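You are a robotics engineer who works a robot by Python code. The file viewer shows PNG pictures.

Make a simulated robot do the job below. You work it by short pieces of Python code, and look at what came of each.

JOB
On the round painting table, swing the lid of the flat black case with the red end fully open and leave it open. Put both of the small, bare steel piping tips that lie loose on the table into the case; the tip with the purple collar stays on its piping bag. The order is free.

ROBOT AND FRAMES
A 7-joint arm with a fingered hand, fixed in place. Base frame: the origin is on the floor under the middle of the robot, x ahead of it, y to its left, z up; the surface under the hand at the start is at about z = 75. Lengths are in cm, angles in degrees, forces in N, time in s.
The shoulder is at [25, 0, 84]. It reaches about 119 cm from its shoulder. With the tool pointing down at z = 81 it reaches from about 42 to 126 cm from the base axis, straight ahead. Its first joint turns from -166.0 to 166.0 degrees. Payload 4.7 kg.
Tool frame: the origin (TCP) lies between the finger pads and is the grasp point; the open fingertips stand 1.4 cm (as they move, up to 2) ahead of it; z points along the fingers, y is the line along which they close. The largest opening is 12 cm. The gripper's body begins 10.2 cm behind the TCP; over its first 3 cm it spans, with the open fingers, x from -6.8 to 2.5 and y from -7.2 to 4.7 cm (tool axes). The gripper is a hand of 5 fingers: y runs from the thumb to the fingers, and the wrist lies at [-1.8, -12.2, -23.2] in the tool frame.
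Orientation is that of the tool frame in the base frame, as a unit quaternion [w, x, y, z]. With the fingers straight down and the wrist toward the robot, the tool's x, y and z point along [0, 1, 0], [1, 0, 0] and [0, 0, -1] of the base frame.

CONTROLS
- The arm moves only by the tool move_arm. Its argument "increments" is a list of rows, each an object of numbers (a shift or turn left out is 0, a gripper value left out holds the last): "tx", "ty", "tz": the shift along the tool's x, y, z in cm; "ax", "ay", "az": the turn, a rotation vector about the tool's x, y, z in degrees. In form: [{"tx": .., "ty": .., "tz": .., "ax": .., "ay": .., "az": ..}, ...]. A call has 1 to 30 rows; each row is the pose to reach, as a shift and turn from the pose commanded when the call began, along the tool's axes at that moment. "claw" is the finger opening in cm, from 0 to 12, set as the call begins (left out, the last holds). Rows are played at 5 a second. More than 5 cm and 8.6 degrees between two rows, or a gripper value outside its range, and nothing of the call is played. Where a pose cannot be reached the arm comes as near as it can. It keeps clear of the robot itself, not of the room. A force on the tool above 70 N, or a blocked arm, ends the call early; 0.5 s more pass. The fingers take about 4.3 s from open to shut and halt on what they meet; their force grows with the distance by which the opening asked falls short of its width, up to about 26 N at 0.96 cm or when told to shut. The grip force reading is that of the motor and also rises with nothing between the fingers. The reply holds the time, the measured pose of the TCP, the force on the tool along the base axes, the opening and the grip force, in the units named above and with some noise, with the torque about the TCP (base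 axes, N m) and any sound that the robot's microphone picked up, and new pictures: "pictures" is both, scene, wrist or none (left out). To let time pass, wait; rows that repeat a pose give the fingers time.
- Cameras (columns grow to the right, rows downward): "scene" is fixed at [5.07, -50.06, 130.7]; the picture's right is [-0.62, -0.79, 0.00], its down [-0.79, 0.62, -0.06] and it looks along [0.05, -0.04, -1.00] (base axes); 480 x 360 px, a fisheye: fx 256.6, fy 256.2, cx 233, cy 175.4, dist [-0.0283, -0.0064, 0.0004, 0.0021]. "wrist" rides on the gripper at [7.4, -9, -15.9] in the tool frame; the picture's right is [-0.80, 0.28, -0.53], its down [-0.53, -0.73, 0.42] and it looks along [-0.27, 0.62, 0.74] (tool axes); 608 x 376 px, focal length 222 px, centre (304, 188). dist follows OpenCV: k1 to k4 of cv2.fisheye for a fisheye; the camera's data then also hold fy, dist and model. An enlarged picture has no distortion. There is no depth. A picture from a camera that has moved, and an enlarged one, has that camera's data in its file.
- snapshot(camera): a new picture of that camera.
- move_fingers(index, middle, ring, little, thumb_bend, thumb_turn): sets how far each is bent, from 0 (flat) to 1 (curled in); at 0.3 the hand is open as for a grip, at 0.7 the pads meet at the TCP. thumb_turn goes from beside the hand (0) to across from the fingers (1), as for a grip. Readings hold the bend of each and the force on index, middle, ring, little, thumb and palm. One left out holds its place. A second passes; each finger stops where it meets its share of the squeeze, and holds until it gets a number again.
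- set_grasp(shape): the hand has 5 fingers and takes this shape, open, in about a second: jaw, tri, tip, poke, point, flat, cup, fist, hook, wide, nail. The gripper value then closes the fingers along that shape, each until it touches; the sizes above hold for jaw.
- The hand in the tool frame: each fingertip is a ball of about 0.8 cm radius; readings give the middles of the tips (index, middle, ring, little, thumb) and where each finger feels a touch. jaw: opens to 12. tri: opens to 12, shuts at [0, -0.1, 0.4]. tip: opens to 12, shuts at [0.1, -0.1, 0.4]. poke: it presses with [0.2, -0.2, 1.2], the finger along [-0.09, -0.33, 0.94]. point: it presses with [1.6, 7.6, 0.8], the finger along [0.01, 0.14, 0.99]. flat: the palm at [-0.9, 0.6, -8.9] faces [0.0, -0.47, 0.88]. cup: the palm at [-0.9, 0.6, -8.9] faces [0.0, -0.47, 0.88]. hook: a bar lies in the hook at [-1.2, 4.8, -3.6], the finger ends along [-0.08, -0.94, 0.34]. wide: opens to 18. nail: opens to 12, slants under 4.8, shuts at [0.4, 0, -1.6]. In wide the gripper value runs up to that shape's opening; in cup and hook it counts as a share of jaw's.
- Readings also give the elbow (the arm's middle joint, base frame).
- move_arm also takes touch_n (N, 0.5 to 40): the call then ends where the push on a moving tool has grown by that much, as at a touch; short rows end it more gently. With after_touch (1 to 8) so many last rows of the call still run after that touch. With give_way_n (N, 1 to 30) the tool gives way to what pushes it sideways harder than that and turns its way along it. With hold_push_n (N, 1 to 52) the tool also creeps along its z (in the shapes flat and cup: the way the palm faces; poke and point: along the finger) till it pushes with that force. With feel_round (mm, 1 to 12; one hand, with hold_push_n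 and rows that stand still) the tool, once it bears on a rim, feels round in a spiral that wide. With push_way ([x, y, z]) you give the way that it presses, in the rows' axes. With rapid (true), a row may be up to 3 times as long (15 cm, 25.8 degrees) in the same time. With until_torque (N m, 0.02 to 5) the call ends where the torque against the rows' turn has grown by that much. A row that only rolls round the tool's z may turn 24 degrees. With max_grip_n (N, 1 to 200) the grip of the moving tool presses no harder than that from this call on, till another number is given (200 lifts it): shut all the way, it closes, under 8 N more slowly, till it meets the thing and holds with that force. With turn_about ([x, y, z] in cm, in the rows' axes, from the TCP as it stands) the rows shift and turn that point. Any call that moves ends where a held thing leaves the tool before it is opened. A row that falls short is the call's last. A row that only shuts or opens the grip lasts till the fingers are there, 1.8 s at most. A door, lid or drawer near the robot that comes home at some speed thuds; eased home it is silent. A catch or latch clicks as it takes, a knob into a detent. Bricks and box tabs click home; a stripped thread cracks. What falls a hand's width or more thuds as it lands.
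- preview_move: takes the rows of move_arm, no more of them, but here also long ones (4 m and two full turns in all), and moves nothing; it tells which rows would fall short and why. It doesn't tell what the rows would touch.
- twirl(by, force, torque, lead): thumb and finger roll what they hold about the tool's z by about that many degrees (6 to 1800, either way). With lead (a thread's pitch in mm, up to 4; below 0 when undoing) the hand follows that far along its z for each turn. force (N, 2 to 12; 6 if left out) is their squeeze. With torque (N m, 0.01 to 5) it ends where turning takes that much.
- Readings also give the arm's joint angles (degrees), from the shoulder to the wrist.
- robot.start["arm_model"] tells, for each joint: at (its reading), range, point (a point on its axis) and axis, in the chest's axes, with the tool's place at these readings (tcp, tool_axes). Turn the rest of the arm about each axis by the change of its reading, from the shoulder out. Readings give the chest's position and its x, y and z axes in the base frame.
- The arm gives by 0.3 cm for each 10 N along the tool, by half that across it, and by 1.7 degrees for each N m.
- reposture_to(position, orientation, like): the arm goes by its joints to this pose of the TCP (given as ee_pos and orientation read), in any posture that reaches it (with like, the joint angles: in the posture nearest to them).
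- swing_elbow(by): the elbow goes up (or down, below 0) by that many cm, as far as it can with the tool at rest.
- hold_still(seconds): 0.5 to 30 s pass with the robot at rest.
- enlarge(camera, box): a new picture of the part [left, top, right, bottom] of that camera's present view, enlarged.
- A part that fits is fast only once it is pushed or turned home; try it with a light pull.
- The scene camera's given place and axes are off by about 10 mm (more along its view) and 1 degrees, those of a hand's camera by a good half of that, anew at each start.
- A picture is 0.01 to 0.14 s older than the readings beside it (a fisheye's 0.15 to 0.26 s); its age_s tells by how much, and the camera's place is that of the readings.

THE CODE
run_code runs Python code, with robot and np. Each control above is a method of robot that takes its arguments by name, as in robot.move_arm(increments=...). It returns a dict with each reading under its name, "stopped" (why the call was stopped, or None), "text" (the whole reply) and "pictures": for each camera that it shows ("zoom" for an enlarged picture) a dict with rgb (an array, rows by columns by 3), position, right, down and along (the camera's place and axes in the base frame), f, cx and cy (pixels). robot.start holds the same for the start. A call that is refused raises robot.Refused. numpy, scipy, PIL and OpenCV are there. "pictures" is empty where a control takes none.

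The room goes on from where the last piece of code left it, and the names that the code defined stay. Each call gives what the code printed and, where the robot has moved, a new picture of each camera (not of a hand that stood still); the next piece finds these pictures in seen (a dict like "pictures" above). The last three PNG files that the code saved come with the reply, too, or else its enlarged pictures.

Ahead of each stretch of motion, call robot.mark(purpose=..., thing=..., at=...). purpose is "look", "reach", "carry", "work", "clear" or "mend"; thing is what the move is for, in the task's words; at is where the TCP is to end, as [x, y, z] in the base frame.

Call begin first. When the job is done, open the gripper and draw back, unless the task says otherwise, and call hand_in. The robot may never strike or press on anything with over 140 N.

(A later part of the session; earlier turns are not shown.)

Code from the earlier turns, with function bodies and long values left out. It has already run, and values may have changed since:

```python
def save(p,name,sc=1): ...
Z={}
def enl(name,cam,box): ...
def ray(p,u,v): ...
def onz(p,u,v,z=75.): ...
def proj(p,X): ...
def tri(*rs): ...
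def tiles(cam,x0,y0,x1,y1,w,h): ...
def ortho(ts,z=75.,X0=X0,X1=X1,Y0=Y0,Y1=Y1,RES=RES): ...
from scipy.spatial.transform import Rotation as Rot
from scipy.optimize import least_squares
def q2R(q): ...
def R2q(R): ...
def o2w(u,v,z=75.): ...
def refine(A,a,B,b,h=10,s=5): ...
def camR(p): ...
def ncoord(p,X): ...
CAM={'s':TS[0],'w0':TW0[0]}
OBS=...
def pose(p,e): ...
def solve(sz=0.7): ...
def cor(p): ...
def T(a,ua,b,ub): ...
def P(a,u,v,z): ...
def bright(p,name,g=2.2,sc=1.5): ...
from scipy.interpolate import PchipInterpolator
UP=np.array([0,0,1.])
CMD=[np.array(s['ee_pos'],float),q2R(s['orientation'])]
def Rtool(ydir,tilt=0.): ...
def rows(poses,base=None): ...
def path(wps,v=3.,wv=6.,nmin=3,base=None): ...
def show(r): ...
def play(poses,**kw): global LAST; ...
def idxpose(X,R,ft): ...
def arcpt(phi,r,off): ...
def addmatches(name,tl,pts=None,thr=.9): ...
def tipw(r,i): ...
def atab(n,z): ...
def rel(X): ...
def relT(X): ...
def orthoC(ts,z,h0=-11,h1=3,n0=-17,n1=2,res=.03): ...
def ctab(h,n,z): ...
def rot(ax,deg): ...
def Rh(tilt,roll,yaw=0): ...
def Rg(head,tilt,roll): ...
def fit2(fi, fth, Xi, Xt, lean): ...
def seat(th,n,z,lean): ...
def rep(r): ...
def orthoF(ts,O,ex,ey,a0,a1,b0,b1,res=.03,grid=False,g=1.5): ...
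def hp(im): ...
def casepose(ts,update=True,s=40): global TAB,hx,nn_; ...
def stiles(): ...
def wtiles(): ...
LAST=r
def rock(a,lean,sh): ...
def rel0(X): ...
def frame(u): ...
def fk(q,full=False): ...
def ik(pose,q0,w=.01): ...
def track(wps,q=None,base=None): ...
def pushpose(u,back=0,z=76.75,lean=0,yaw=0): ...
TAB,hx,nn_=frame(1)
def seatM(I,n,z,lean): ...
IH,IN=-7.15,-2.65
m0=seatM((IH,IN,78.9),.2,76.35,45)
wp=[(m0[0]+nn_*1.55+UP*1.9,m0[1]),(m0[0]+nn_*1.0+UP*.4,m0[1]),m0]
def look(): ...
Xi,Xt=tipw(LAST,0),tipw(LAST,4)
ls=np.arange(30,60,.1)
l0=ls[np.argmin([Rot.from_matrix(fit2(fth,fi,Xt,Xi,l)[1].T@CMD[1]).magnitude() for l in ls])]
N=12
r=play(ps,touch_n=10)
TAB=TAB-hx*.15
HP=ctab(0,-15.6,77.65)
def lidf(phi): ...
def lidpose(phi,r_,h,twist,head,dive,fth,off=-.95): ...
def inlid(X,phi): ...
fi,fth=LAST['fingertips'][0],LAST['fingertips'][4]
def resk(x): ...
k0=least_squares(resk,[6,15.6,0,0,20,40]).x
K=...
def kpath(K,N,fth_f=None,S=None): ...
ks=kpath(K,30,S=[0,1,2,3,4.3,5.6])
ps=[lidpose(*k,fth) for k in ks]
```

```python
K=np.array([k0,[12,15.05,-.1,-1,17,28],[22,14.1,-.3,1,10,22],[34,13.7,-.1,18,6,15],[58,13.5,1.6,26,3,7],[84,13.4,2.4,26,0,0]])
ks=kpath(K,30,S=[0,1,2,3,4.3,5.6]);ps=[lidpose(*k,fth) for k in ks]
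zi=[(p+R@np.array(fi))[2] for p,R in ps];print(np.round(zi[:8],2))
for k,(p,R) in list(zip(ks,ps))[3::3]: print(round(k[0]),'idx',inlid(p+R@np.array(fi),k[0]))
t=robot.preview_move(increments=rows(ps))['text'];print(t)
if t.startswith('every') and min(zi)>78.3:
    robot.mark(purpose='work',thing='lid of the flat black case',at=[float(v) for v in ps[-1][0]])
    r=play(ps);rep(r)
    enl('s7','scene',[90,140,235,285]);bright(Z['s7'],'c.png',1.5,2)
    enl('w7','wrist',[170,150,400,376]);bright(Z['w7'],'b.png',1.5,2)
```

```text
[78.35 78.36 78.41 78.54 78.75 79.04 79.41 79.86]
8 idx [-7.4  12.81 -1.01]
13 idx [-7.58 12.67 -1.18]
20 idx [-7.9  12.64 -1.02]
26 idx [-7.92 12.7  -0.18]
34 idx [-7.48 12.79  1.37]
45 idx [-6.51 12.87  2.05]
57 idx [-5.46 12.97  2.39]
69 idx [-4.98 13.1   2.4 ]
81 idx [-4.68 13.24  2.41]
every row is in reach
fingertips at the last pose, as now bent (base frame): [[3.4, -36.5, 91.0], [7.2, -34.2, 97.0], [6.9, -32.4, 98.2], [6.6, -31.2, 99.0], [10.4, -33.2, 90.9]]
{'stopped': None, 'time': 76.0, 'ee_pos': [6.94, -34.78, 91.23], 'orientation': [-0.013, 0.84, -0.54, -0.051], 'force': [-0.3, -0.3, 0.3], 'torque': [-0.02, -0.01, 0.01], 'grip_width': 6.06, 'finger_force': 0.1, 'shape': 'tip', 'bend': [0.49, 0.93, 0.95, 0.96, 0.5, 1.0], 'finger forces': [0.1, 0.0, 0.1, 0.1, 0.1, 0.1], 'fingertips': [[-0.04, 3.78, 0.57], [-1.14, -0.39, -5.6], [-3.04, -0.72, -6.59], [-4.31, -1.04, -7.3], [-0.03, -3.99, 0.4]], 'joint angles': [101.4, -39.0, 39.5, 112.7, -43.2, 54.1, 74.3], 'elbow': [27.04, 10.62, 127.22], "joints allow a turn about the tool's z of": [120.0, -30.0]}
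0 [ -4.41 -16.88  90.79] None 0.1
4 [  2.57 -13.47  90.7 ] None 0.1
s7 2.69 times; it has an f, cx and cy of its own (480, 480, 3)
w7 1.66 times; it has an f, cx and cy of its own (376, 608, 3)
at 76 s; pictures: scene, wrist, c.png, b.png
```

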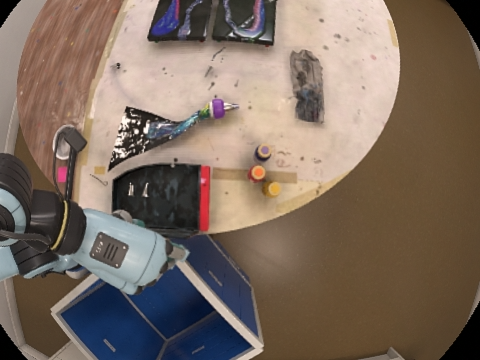

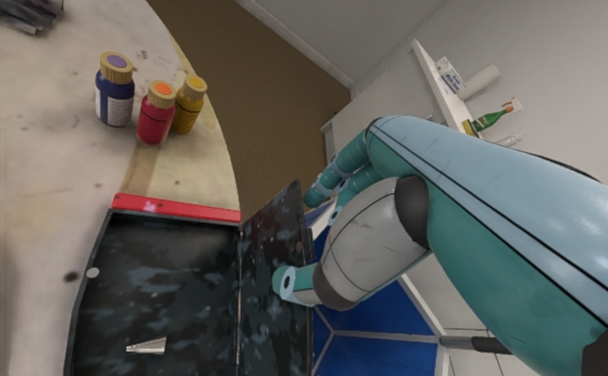

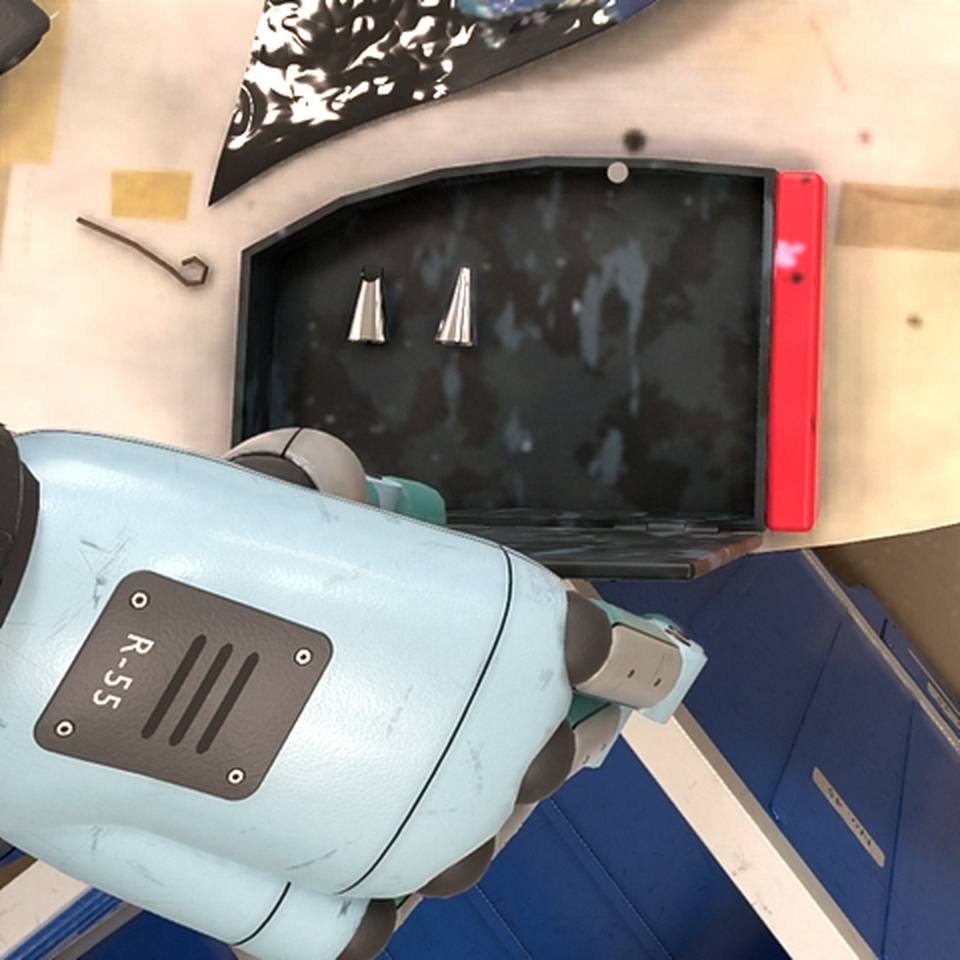

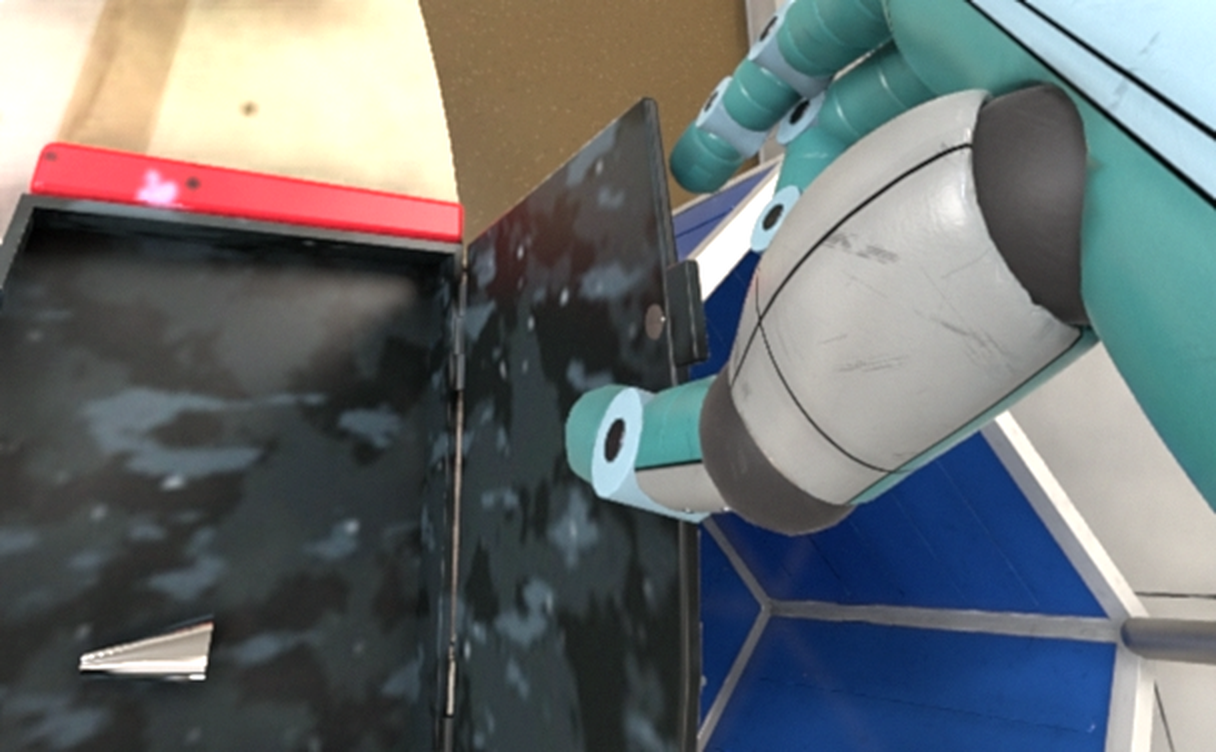

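```python
def lidang(X): d=X-HP;return np.array([d@hx,np.hypot(d@nn_,d[2]),np.degrees(np.arctan2(d[2],d@nn_))])
X,e=T('s7',(692/2,563/2),'w7',(643/2,99/2));print(lidang(X),e)
print(relT(P('s7',765/2,530/2,77.65)),relT(P('s7',776/2,170/2,77.65)),relT(P('s7',242/2,250/2,77.65)))
K=np.array([K[-1],[103,13.4,2.4,26,0,-10]])
ps=[lidpose(*k,fth) for k in kpath(K,10)]
t=robot.preview_move(increments=rows(ps+[lidpose(125,13.4,2.4,26,0,-22,fth)]))['text'];print(t)
if t.startswith('every'):
    robot.mark(purpose='work',thing='lid of the flat black case',at=[float(v) for v in ps[-1][0]])
    r=play(ps,touch_n=2);rep(r)
    enl('s7','scene',[90,140,235,285]);bright(Z['s7'],'c.png',1.5,2)
    enl('w7','wrist',[170,150,400,376]);bright(Z['w7'],'b.png',1.5,2)
```

```text
[-6.03 13.52 85.69] [0.32 0.32]
[ -6.41 -15.45  77.65] [-6.48 -1.45 77.65] [14.52 -4.95 77.65]
every row is in reach
fingertips at the last pose, as now bent (base frame): [[-3.1, -31.0, 87.0], [-1.9, -27.9, 93.7], [-2.7, -26.0, 94.4], [-3.3, -24.7, 94.9], [3.5, -27.4, 89.2]]
{'stopped': None, 'time': 78.5, 'ee_pos': [3.61, -32.16, 90.92], 'orientation': [-0.04, 0.84, -0.539, 0.042], 'force': [-0.1, 0.6, 0.8], 'torque': [-0.01, -0.02, -0.02], 'grip_width': 6.04, 'finger_force': 0.0, 'shape': 'tip', 'bend': [0.49, 0.93, 0.95, 0.96, 0.5, 1.0], 'finger forces': [0.0, 0.1, 0.0, 0.0, 0.0, 0.0], 'fingertips': [[-0.04, 3.78, 0.57], [-1.14, -0.39, -5.6], [-3.04, -0.72, -6.59], [-4.31, -1.04, -7.3], [-0.03, -3.99, 0.4]], 'joint angles': [118.1, -38.8, 36.0, 115.0, -24.2, 44.6, 51.6], 'elbow': [30.69, 11.01, 127.46], "joints allow a turn about the tool's z of": [140.0, -20.0]}
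0 [ -4.45 -21.    89.93] None 0.0
4 [  2.48 -17.65  90.97] None 0.0
s7 2.69 times; it has an f, cx and cy of its own (480, 480, 3)
w7 1.66 times; it has an f, cx and cy of its own (376, 608, 3)
at 78 s; pictures: scene, wrist, c.png, b.png
```

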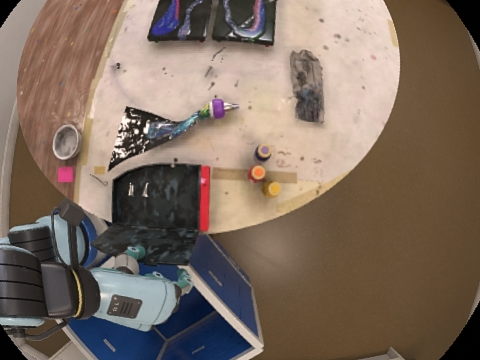

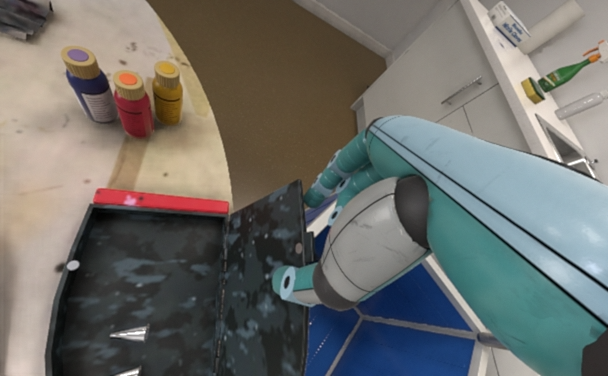

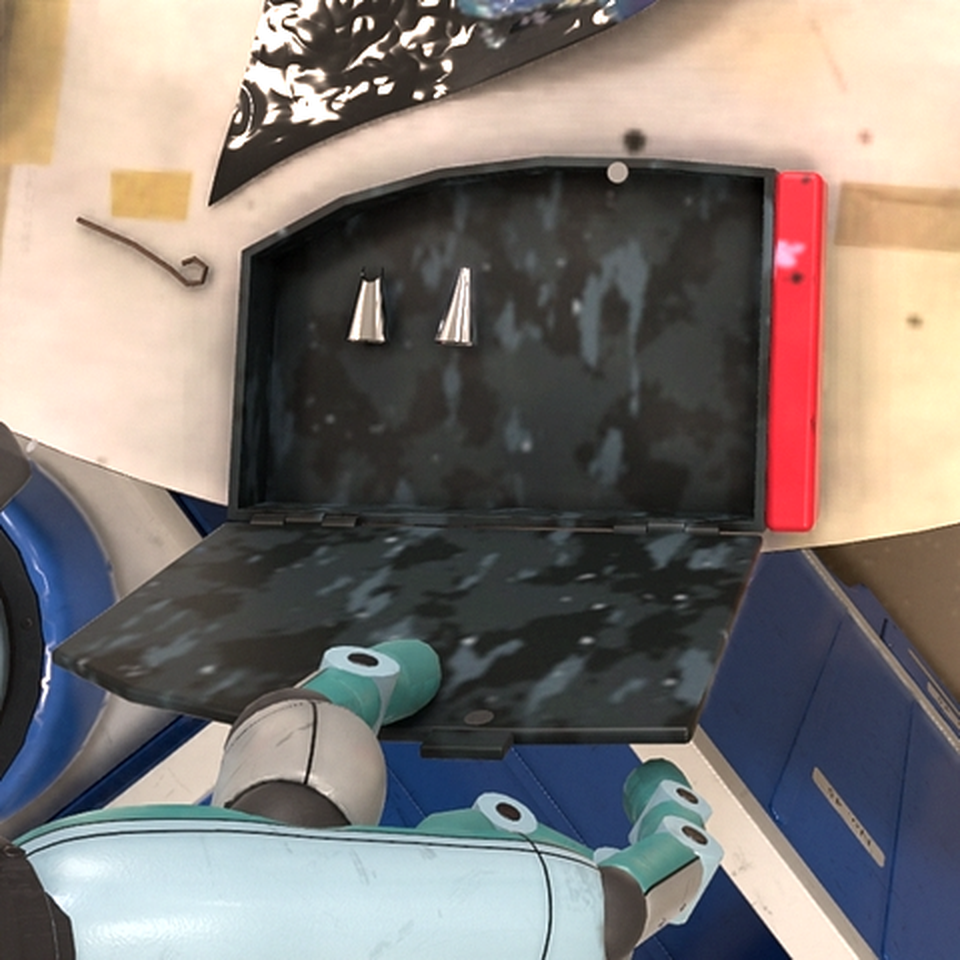

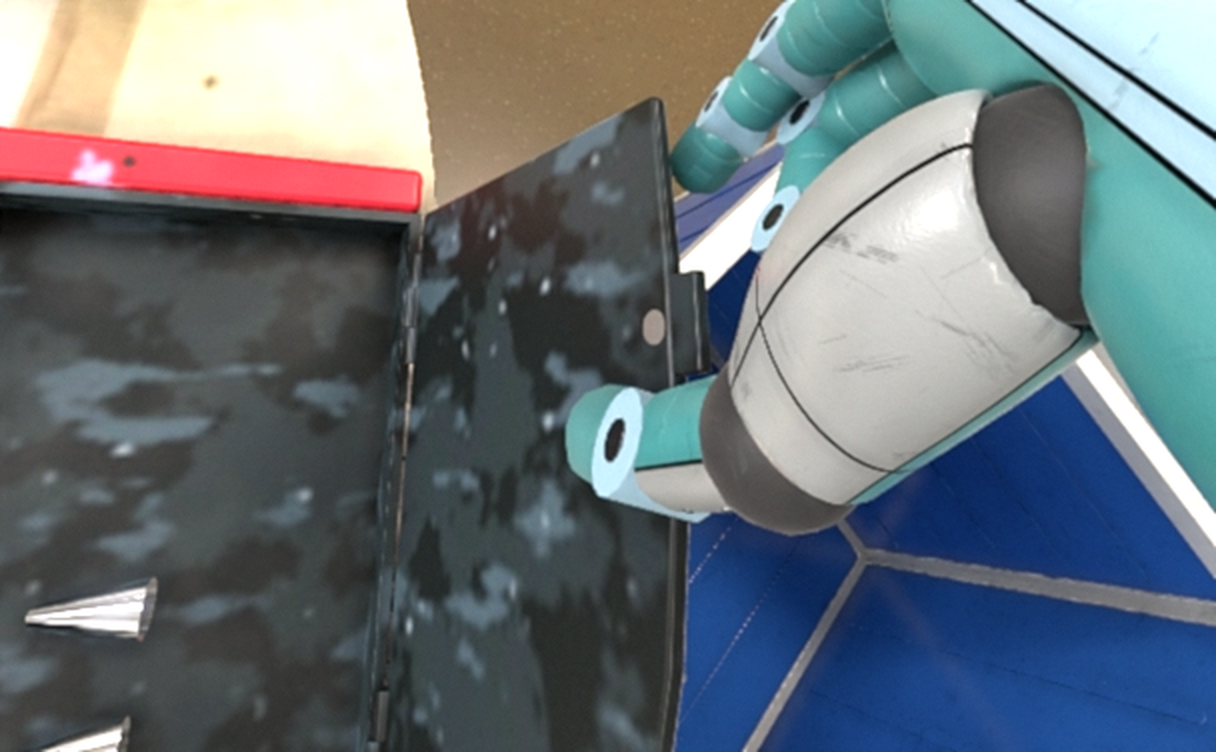

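```python
S7=Z['s7']
def lidcheck():
    p=enl('s7','scene',[90,140,235,285]);A=np.asarray(S7['rgb'],np.uint8);B=np.asarray(p['rgb'],np.uint8);out=[]
    for a in [(309,86),(396,132),(395,260)]:
        b,m=refine(A,np.array(a),B,np.array(a),h=8,s=12);out.append(b-np.array(a))
    print('body px shift',np.array(out).ravel());bright(p,'c.png',1.5,2)
    enl('w7','wrist',[170,150,400,376]);bright(Z['w7'],'b.png',1.5,2)
    return np.abs(out).max()
def cornerang(u,v):
    o,d=ray(cor(Z['s7']),u/2,v/2);fs=np.arange(70,190,.1)
    e=[np.linalg.norm(np.cross(HP+hx*-6.4+lidf(f)[0]*14.2-o,d)) for f in fs];return fs[np.argmin(e)],min(e)
print(cornerang(697,728))
PH=103
def step(to,n=4):
    global PH
    ps=[lidpose(f,13.4,2.4,26,0,-10-(f-103)*.55,fth) for f in np.linspace(PH,to,n+1)[1:]]
    robot.mark(purpose='work',thing='lid of the flat black case',at=[float(v) for v in ps[-1][0]])
    r=play(ps,touch_n=2);PH=to;rep(r);return lidcheck()
step(109)
```

```text
(np.float64(103.4999999999981), np.float64(0.1619676400630962))
{'stopped': None, 'time': 80.0, 'ee_pos': [2.41, -31.32, 90.39], 'orientation': [-0.048, 0.842, -0.533, 0.071], 'force': [0.1, 0.1, 0.5], 'torque': [-0.01, -0.03, -0.01], 'grip_width': 6.06, 'finger_force': 0.0, 'shape': 'tip', 'bend': [0.49, 0.93, 0.95, 0.96, 0.5, 1.0], 'finger forces': [0.1, 0.1, 0.1, 0.0, 0.4, 0.1], 'fingertips': [[-0.04, 3.78, 0.57], [-1.14, -0.39, -5.6], [-3.04, -0.72, -6.59], [-4.31, -1.04, -7.3], [-0.03, -3.99, 0.4]], 'touch': [None, None, None, None, [-0.81, -3.61, 0.55]], 'joint angles': [123.6, -38.0, 35.2, 115.4, -16.7, 42.6, 42.3], 'elbow': [31.72, 9.9, 127.74], "joints allow a turn about the tool's z of": [140.0, -190.0]}
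0 [ -4.56 -22.37  89.23] None 0.1
4 [  2.38 -19.16  90.62] [  2.39 -20.    90.36] 0.4
s7 2.69 times; it has an f, cx and cy of its own (480, 480, 3)
body px shift [ 0.   -0.01  0.09 -0.02 -0.09  0.05]
w7 1.66 times; it has an f, cx and cy of its own (376, 608, 3)
at 80 s; pictures: scene, wrist, c.png, b.png
```

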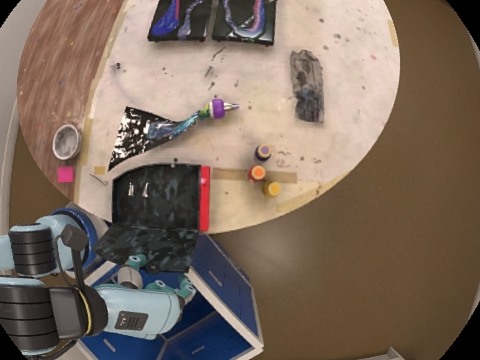

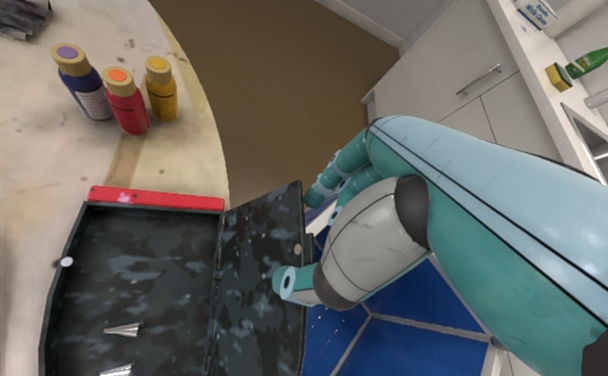

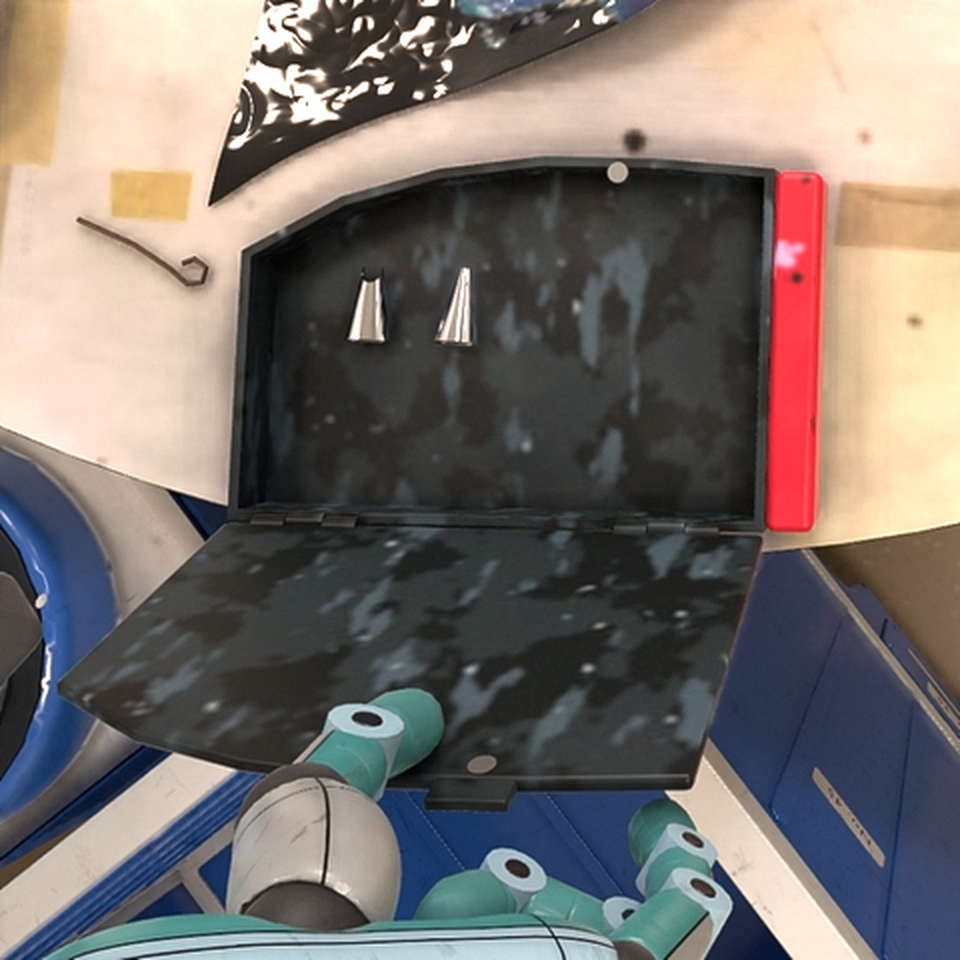

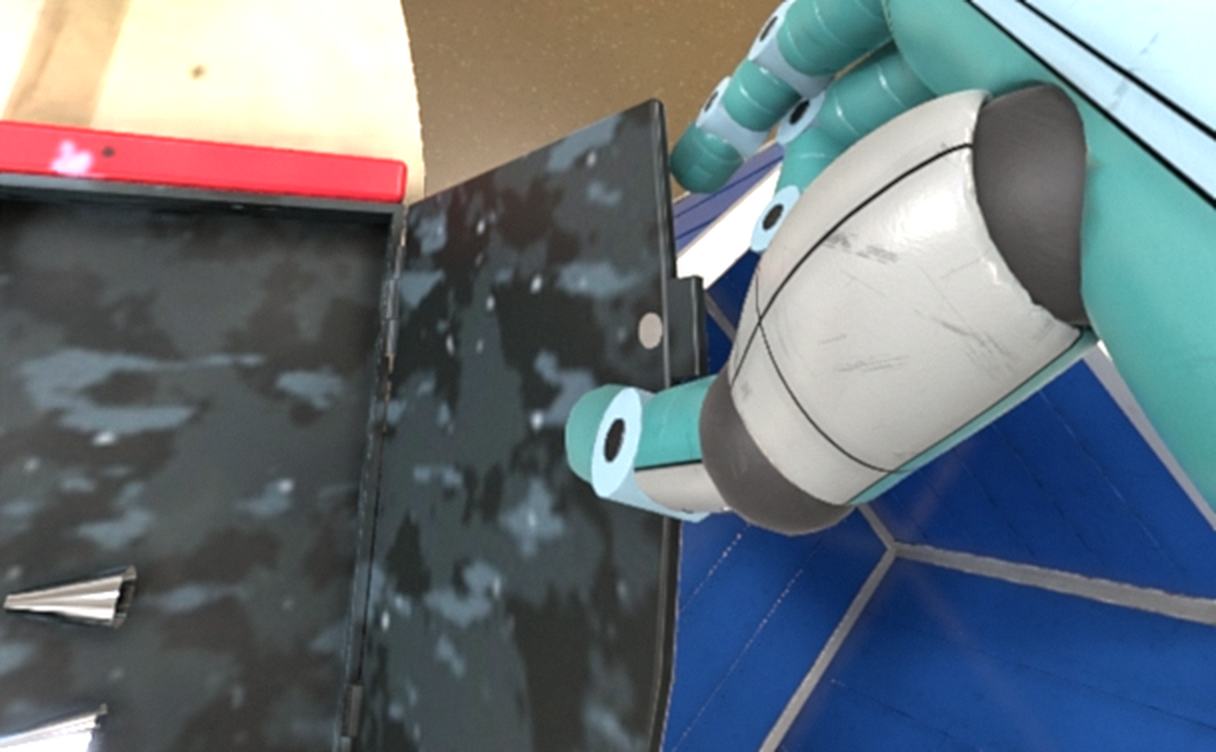

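```python
print(cornerang(696,774));step(112.5,3)
```

```text
(np.float64(109.49999999999775), np.float64(0.09348836138337406))
{'stopped': None, 'time': 81.2, 'ee_pos': [1.85, -30.78, 89.94], 'orientation': [-0.053, 0.841, -0.532, 0.086], 'force': [0.4, -1.8, -0.2], 'torque': [0.0, -0.04, -0.02], 'grip_width': 5.99, 'finger_force': 0.0, 'shape': 'tip', 'bend': [0.49, 0.93, 0.95, 0.96, 0.48, 1.0], 'finger forces': [0.0, 0.1, 0.1, 0.1, 0.7, 0.0], 'fingertips': [[-0.04, 3.78, 0.57], [-1.14, -0.39, -5.6], [-3.04, -0.72, -6.59], [-4.31, -1.04, -7.3], [-0.06, -3.91, 0.27]], 'touch': [None, None, None, None, [-0.75, -3.61, 0.5]], 'joint angles': [126.6, -37.4, 35.0, 115.6, -12.4, 41.8, 36.9], 'elbow': [31.81, 9.08, 127.98], "joints allow a turn about the tool's z of": [150.0, -190.0]}
0 [ -4.49 -23.11  88.7 ] None 0.0
4 [  2.36 -20.02  90.38] [  2.42 -20.73  90.04] 0.7
s7 2.69 times; it has an f, cx and cy of its own (480, 480, 3)
body px shift [-3.8   2.25 -2.02  1.92 -0.21  1.98]
w7 1.66 times; it has an f, cx and cy of its own (376, 608, 3)
at 81 s; pictures: scene, wrist, c.png, b.png
```

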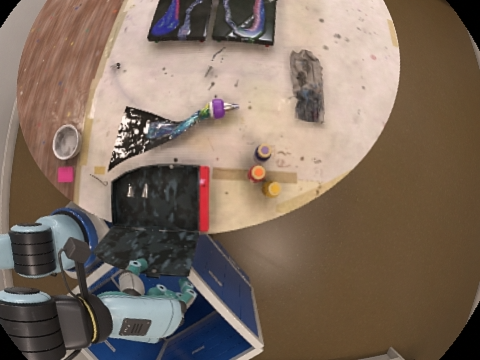

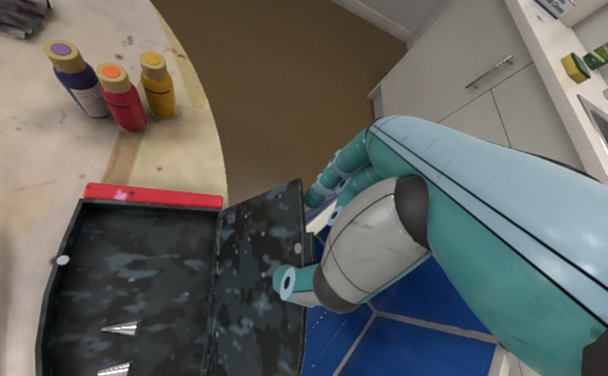

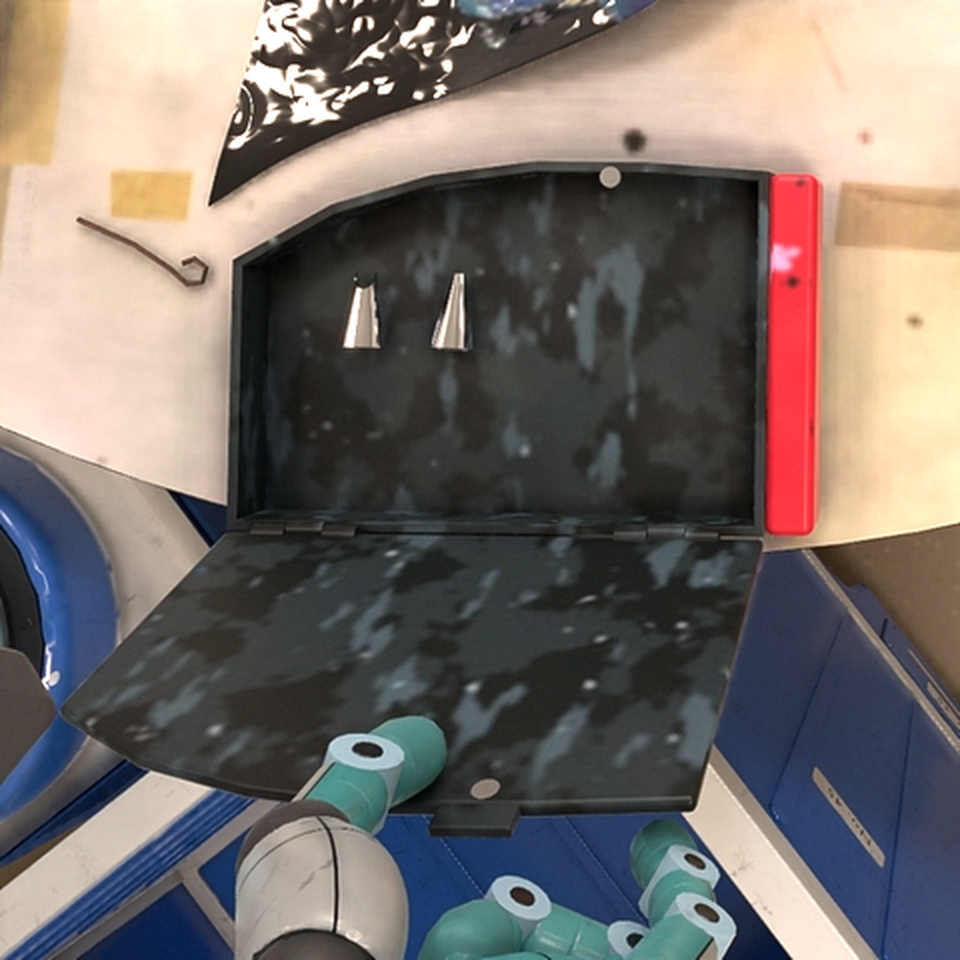

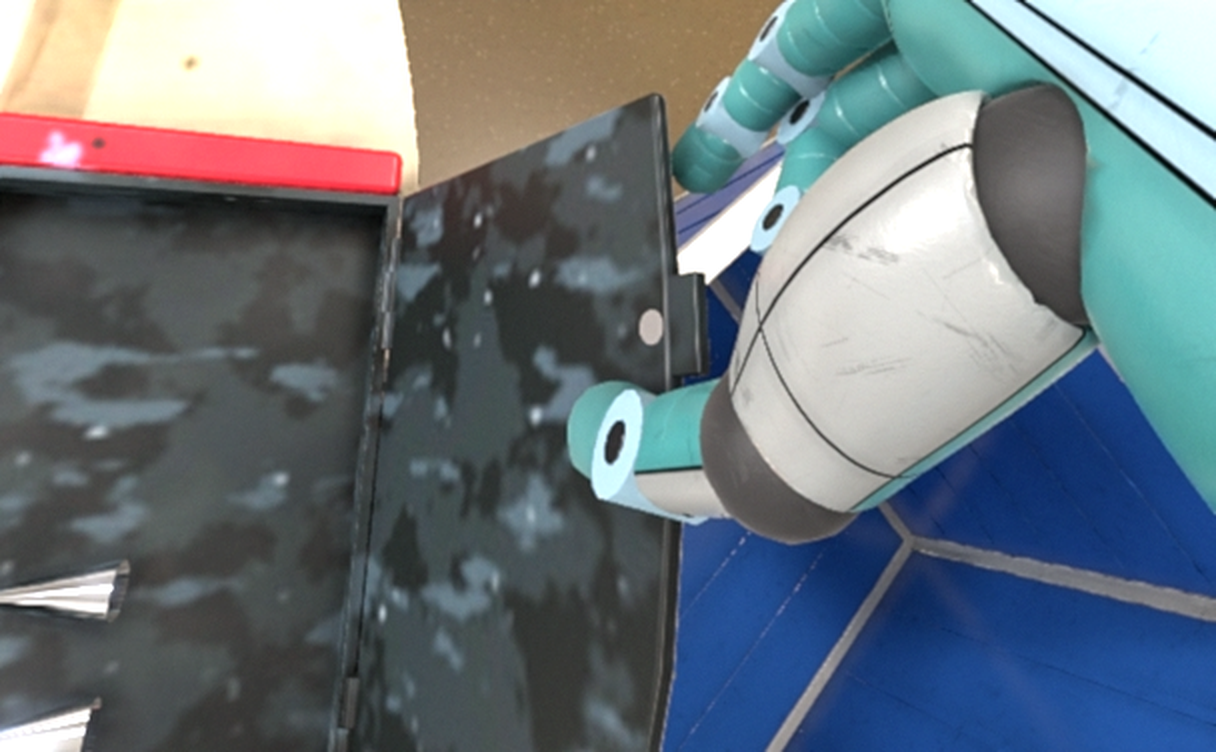

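```python
Bp=P('tB',193,209,75.2);Bm=P('tB',238,120,75.95);Ap=P('tA',184,256,75.2);Am=P('tA',265,258,75.95);print(Bp,Bm,Ap,Am)
print('mouth dia',np.linalg.norm(P('tB',216,106,75.95)-P('tB',261,134,75.95)),np.linalg.norm(P('tA',257,228,75.95)-P('tA',273,288,75.95)))
def grasp(pt,mo,sign):
    a=pt-mo;a[2]=0;a/=np.linalg.norm(a);G=mo+a*1.0;return G,Rtool(sign*np.cross(UP,a),0)
GB,RB=grasp(Bp,Bm,1);print(GB,RB[:,1])
ps=[lidpose(f,13.4,2.4,26,0,-10-(f-103)*.55,fth) for f in (111.5,110.3,109,107.5)]+[lidpose(107,rr,2.4,26,0,-13,fth) for rr in (14,15.2,16.6)]
b=ps[-1];preB=(np.array([GB[0],GB[1],80.3]),RB)
rest=path([(b[0]+UP*2.4+nn_*1.5,b[1]),(b[0]+UP*2.6+nn_*8,b[1]),(preB[0]+UP*5.5-nn_*5,RB),preB],v=3.2,wv=6,base=b)
ps+=rest[1:];print(len(ps))
for p,R in ps[5:16]: print([relT(p+R@np.array(q)) for q in (fi,fth)])
t=robot.preview_move(increments=rows(ps))['text'];print(t)
```

```text
[ 30.96 -61.23  75.2 ] [ 32.02 -64.02  75.95] [ 52.27 -44.08  75.2 ] [ 49.92 -46.17  75.95]
mouth dia 1.7313929673838397 2.104985072843537
[ 31.66 -63.09  75.95] [-0.94 -0.35  0.  ]
26
[array([ -4.62, -22.34,  91.35]), array([  2.4 , -19.14,  92.46])]
[array([ -4.62, -22.75,  92.69]), array([  2.4 , -19.54,  93.8 ])]
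[array([ -4.62, -21.92,  94.54]), array([  2.4 , -18.72,  95.66])]
[array([ -4.61, -20.63,  95.14]), array([  2.41, -17.43,  96.25])]
[array([ -4.55, -18.04,  95.25]), array([  2.46, -14.84,  96.36])]
[array([ -4.61, -14.76,  95.29]), array([  2.4 , -11.56,  96.4 ])]
[array([ -4.94, -11.82,  95.2 ]), array([ 2.06, -8.56, 96.22])]
[array([-5.42, -8.83, 94.86]), array([ 1.56, -5.51, 95.79])]
[array([-6.03, -5.83, 94.29]), array([ 0.93, -2.45, 95.13])]
[array([-6.73, -2.83, 93.52]), array([ 0.22,  0.61, 94.26])]
[array([-7.47,  0.13, 92.58]), array([-0.54,  3.63, 93.22])]
every row is in reach
fingertips at the last pose, as now bent (base frame): [[28.0, -64.3, 79.8], [31.5, -61.8, 86.0], [31.2, -59.9, 87.0], [30.9, -58.6, 87.7], [35.2, -61.6, 80.1]]
at 81 s; pictures: scene, wrist
```

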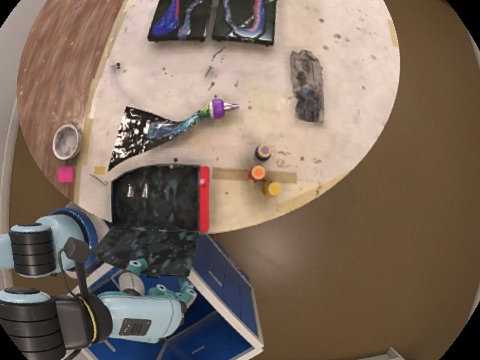

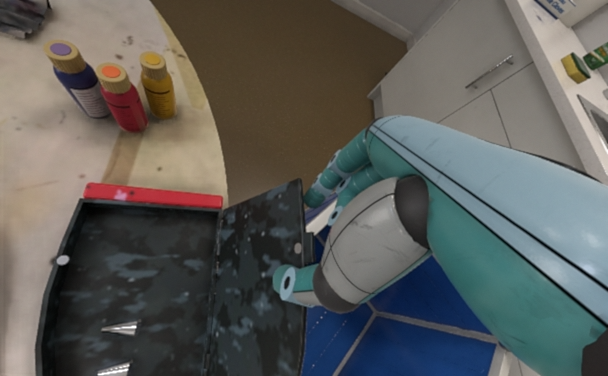

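```python
ps=[lidpose(f,13.4,2.4,26,0,-10-(f-103)*.55,fth) for f in (111.7,110.8,109.8,108.8,107.8)]+[lidpose(107.5,rr,2.4,26,0,-13,fth) for rr in (14,15.1,16.5,18)]
robot.mark(purpose='clear',thing='lid of the flat black case',at=[float(v) for v in ps[-1][0]])
r=play(ps)
if not r['stopped']:
    b=ps[-1]
    robot.mark(purpose='reach',thing='first loose steel piping tip',at=[float(GB[0]),float(GB[1]),76.5])
    r=play(path([(b[0]+UP*1.3+nn_*2,b[1]),(b[0]+UP*1.2+nn_*9,b[1]),(preB[0]+UP*5.5-nn_*5,RB),preB],v=3.0,wv=6),claw=3.3);rep(r)
    lidcheck()
    u=proj(cor(robot.snapshot(camera='wrist')['pictures']['wrist']),GB);print(u)
    enl('w7','wrist',[220,170,360,310]);bright(Z['w7'],'b.png',1.2,2)
    enl('s8','scene',[180,35,250,105]);bright(Z['s8'],'a.png',1.2,2)
```

```text
{'stopped': None, 'time': 83.5, 'ee_pos': [1.62, -30.62, 94.86], 'orientation': [-0.049, 0.842, -0.534, 0.057], 'force': [-0.3, -0.5, 0.0], 'torque': [0.0, -0.01, 0.02], 'grip_width': 5.92, 'finger_force': 0.0, 'shape': 'tip', 'bend': [0.49, 0.93, 0.95, 0.96, 0.51, 1.0], 'finger forces': [0.1, 0.0, 0.1, 0.1, 0.1, 0.0], 'fingertips': [[-0.04, 3.78, 0.57], [-1.14, -0.39, -5.6], [-3.04, -0.72, -6.59], [-4.31, -1.04, -7.3], [0.03, -3.9, 0.36]], 'joint angles': [124.6, -37.7, 31.8, 112.7, -16.3, 47.9, 39.3], 'elbow': [32.27, 10.59, 128.12], "joints allow a turn about the tool's z of": [140.0, -190.0]}
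{'stopped': None, 'time': 88.4, 'ee_pos': [31.59, -62.99, 80.36], 'orientation': [-0.009, 0.822, -0.569, 0.002], 'force': [0.1, 0.2, 0.0], 'torque': [-0.02, 0.0, -0.01], 'grip_width': 3.31, 'finger_force': 0.0, 'shape': 'tip', 'bend': [0.59, 0.93, 0.95, 0.96, 0.59, 1.0], 'finger forces': [0.1, 0.1, 0.1, 0.0, 0.1, 0.0], 'fingertips': [[0.01, 2.39, 0.53], [-0.98, -0.34, -5.59], [-3.04, -0.72, -6.59], [-4.3, -1.03, -7.33], [0.04, -2.53, 0.39]], 'joint angles': [73.4, 3.2, 39.3, 79.9, -41.6, 62.3, 107.3], 'elbow': [31.15, -19.98, 123.54], "joints allow a turn about the tool's z of": [90.0, -60.0]}
0 [-9.17 20.65 79.79] None 0.1
4 [-4.92 23.12 80.01] None 0.1
s7 2.69 times; it has an f, cx and cy of its own (480, 480, 3)
body px shift [-1.79  1.74 -1.15  0.87 -0.22  0.98]
w7 1.66 times; it has an f, cx and cy of its own (376, 608, 3)
[277.8  241.61]
w7 2.69 times; it has an f, cx and cy of its own (376, 608, 3)
s8 5.40 times; it has an f, cx and cy of its own (480, 480, 3)
at 88 s; pictures: scene, wrist, c.png, b.png, a.png
```

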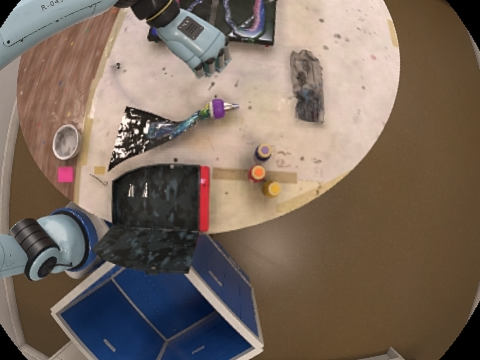

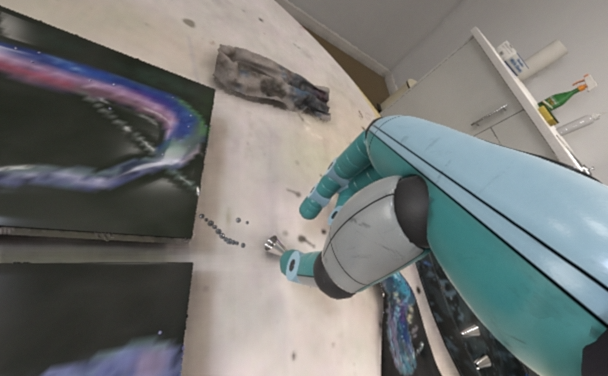

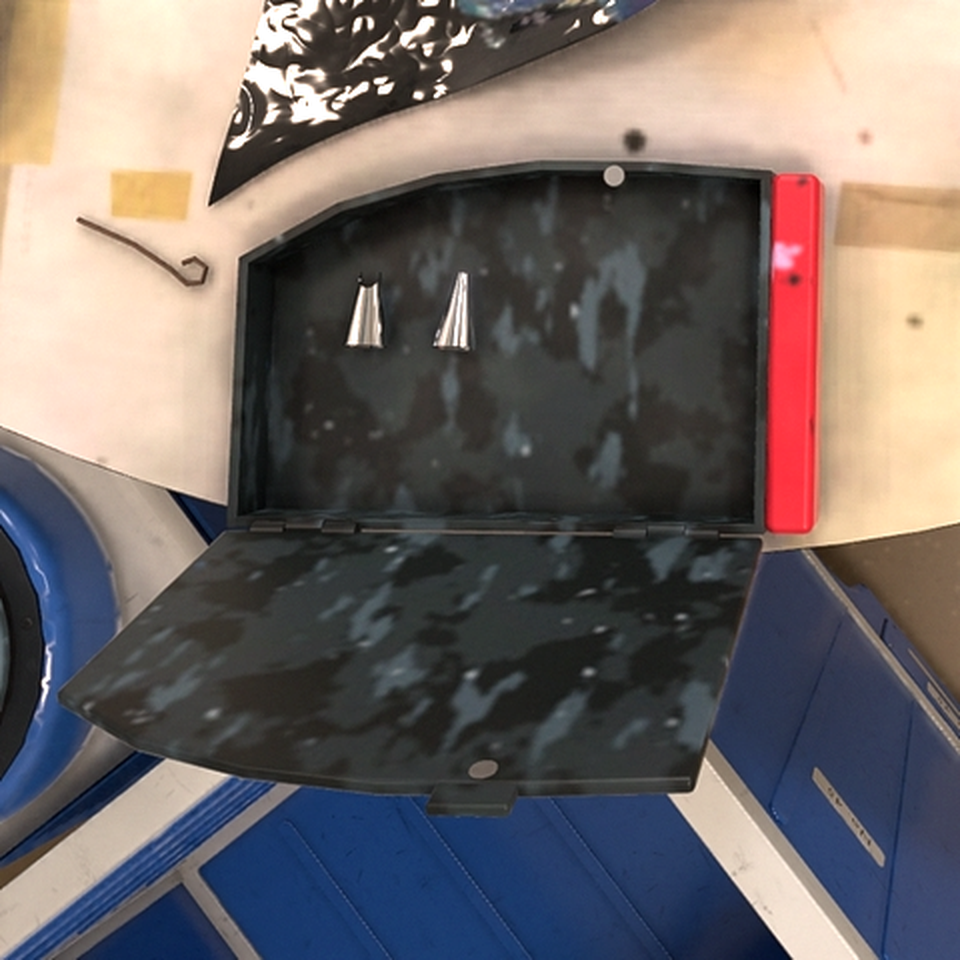

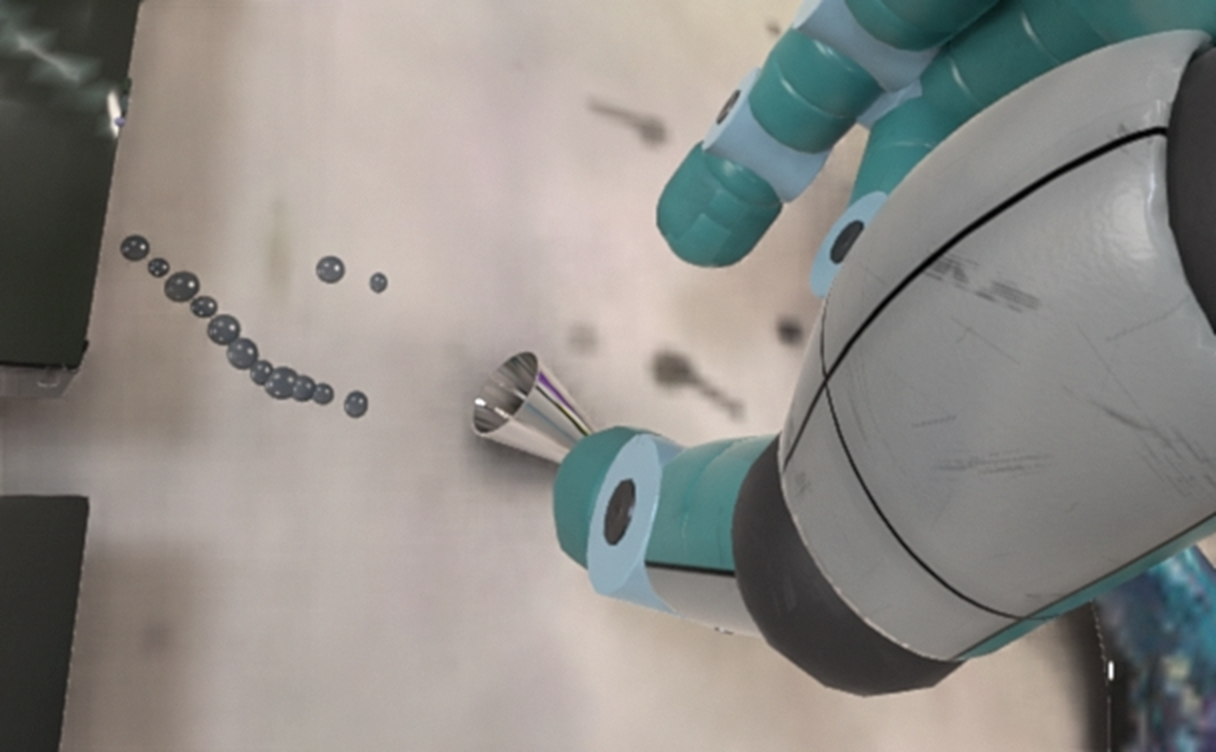

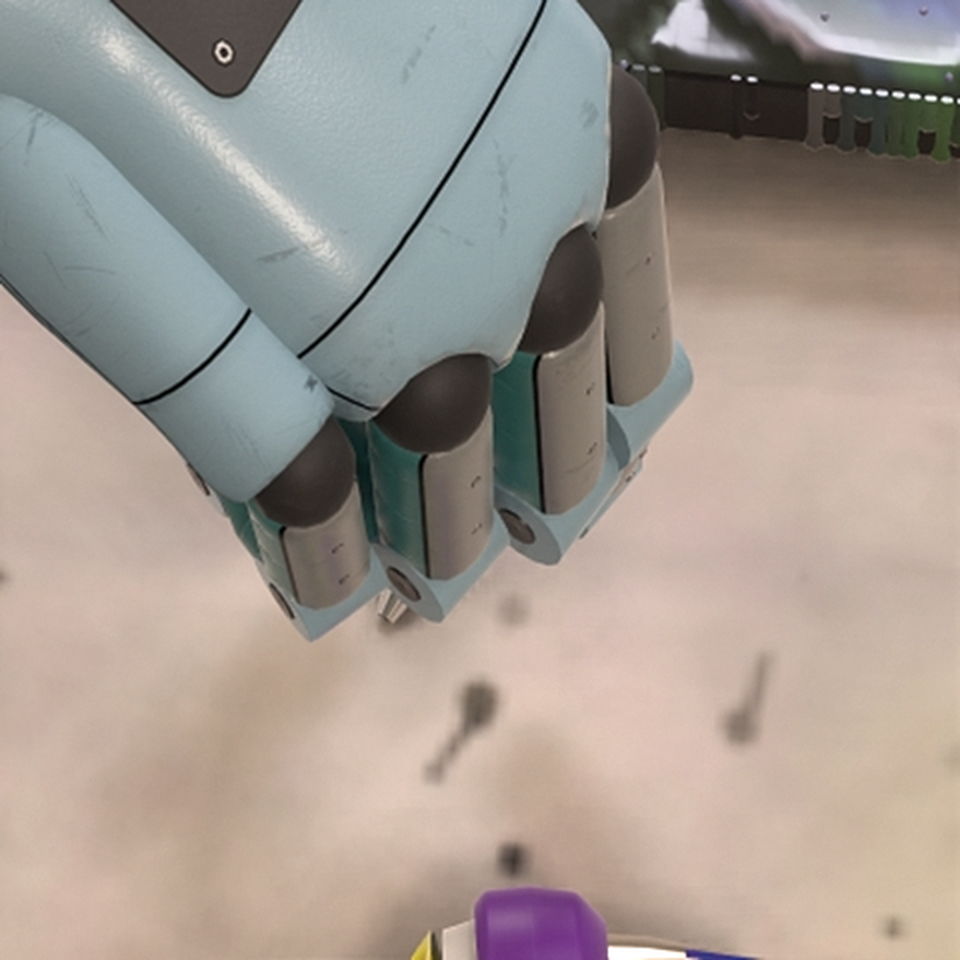

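```python
print('mouth',P('w7',506/2,394/2,75.85),Bm)
def nrm(p,u,v): return np.array([(u-p['cx'])/p['f'],(v-p['cy'])/p['f']])
CAM['w3']=Z['w7']
for a,b in [((479,704),(669,369)),((513,859),(790,330)),((741,724),(652,129)),((513,608),(582,339))]:
    print(P('s8',a[0]/2,a[1]/2,75)-P('w7',b[0]/2,b[1]/2,75))
    i=len(OBS)+1000;OBS+=[('s',i,nrm(Z['s8'],a[0]/2,a[1]/2)),('w3',i,nrm(Z['w7'],b[0]/2,b[1]/2))]
print([proj(cor(Z['w7']),tipw(LAST,i))*2 for i in (0,4)])
E,PTS=solve(sz=0.03)
print([proj(cor(Z['w7']),tipw(LAST,i))*2 for i in (0,4)])
Bp=P('tB',193,209,75.15);Bm=P('tB',238,120,75.85);print('mouth',P('w7',506/2,394/2,75.85),Bm,Bp,P('wB',257,175,75.15),P('wB',355,176,75.85))
```

```text
mouth [ 32.29 -63.44  75.85] [ 32.02 -64.02  75.95]
[-0.35 -0.45  0.  ]
[-0.27 -0.49  0.  ]
[-0.22 -0.52  0.  ]
[-0.27 -0.52  0.  ]
[array([693.11, 213.58]), array([607.12, 471.36])]
[-0.08  0.18 -0.62  0.69 -0.87  0.38] [-0.    0.6   0.11  0.55  0.29  0.17] 74.98237569386517 sd 0.01477359371968668
sig [0.1  0.09 0.07 0.1  0.09 0.08 0.05 0.06 0.03 0.11 0.09 0.04 0.03]
[array([705.57, 224.26]), array([621.59, 484.45])]
mouth [ 32.3  -63.72  75.85] [ 32.32 -63.83  75.85] [ 31.23 -61.03  75.15] [ 31.27 -61.04  75.15] [ 32.32 -63.87  75.85]
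at 88 s; pictures: none, as the robot has not moved
```

```python
Bp=np.array([31.25,-61.03,75.15]);Bm=np.array([32.31,-63.8,75.85])
def grasp(pt,mo,sign):
    a=pt-mo;a[2]=0;a/=np.linalg.norm(a);G=mo+a*0.9;return G,Rtool(sign*np.cross(UP,a),0)
GB,RB=grasp(Bp,Bm,1)
CMD[:]=[(CMD[0]+np.array(LAST['ee_pos']))/2,q2R(LAST['orientation'])]
robot.mark(purpose='reach',thing='first loose steel piping tip',at=[float(GB[0]),float(GB[1]),76.5])
r=play(path([(np.array([GB[0],GB[1],78.6]),RB),(np.array([GB[0],GB[1],76.5]),RB)],v=.55,wv=3),touch_n=1.2)
print(tipw(r,0),tipw(r,4),GB)
enl('w7','wrist',[250,180,350,300]);bright(Z['w7'],'b.png',1.2,2)
```

```text
{'stopped': None, 'time': 90.7, 'ee_pos': [31.85, -62.84, 76.49], 'orientation': [0.0, 0.825, -0.565, 0.002], 'force': [0.6, -0.3, -0.6], 'torque': [-0.01, 0.0, 0.01], 'grip_width': 3.31, 'finger_force': 0.1, 'shape': 'tip', 'bend': [0.59, 0.93, 0.95, 0.96, 0.59, 1.0], 'finger forces': [0.1, 0.1, 0.0, 0.0, 0.1, 0.0], 'fingertips': [[0.01, 2.39, 0.53], [-0.98, -0.34, -5.59], [-3.04, -0.72, -6.59], [-4.3, -1.03, -7.33], [0.04, -2.53, 0.39]], 'joint angles': [72.7, 4.0, 41.9, 80.7, -44.3, 59.2, 111.7], 'elbow': [31.57, -21.19, 122.22], "joints allow a turn about the tool's z of": [90.0, -60.0]}
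[ 29.63 -63.71  75.95] [ 34.22 -61.96  76.11] [ 31.99 -62.96  75.85]
w7 3.13 times; it has an f, cx and cy of its own (376, 608, 3)
at 91 s; pictures: scene, wrist, b.png
```

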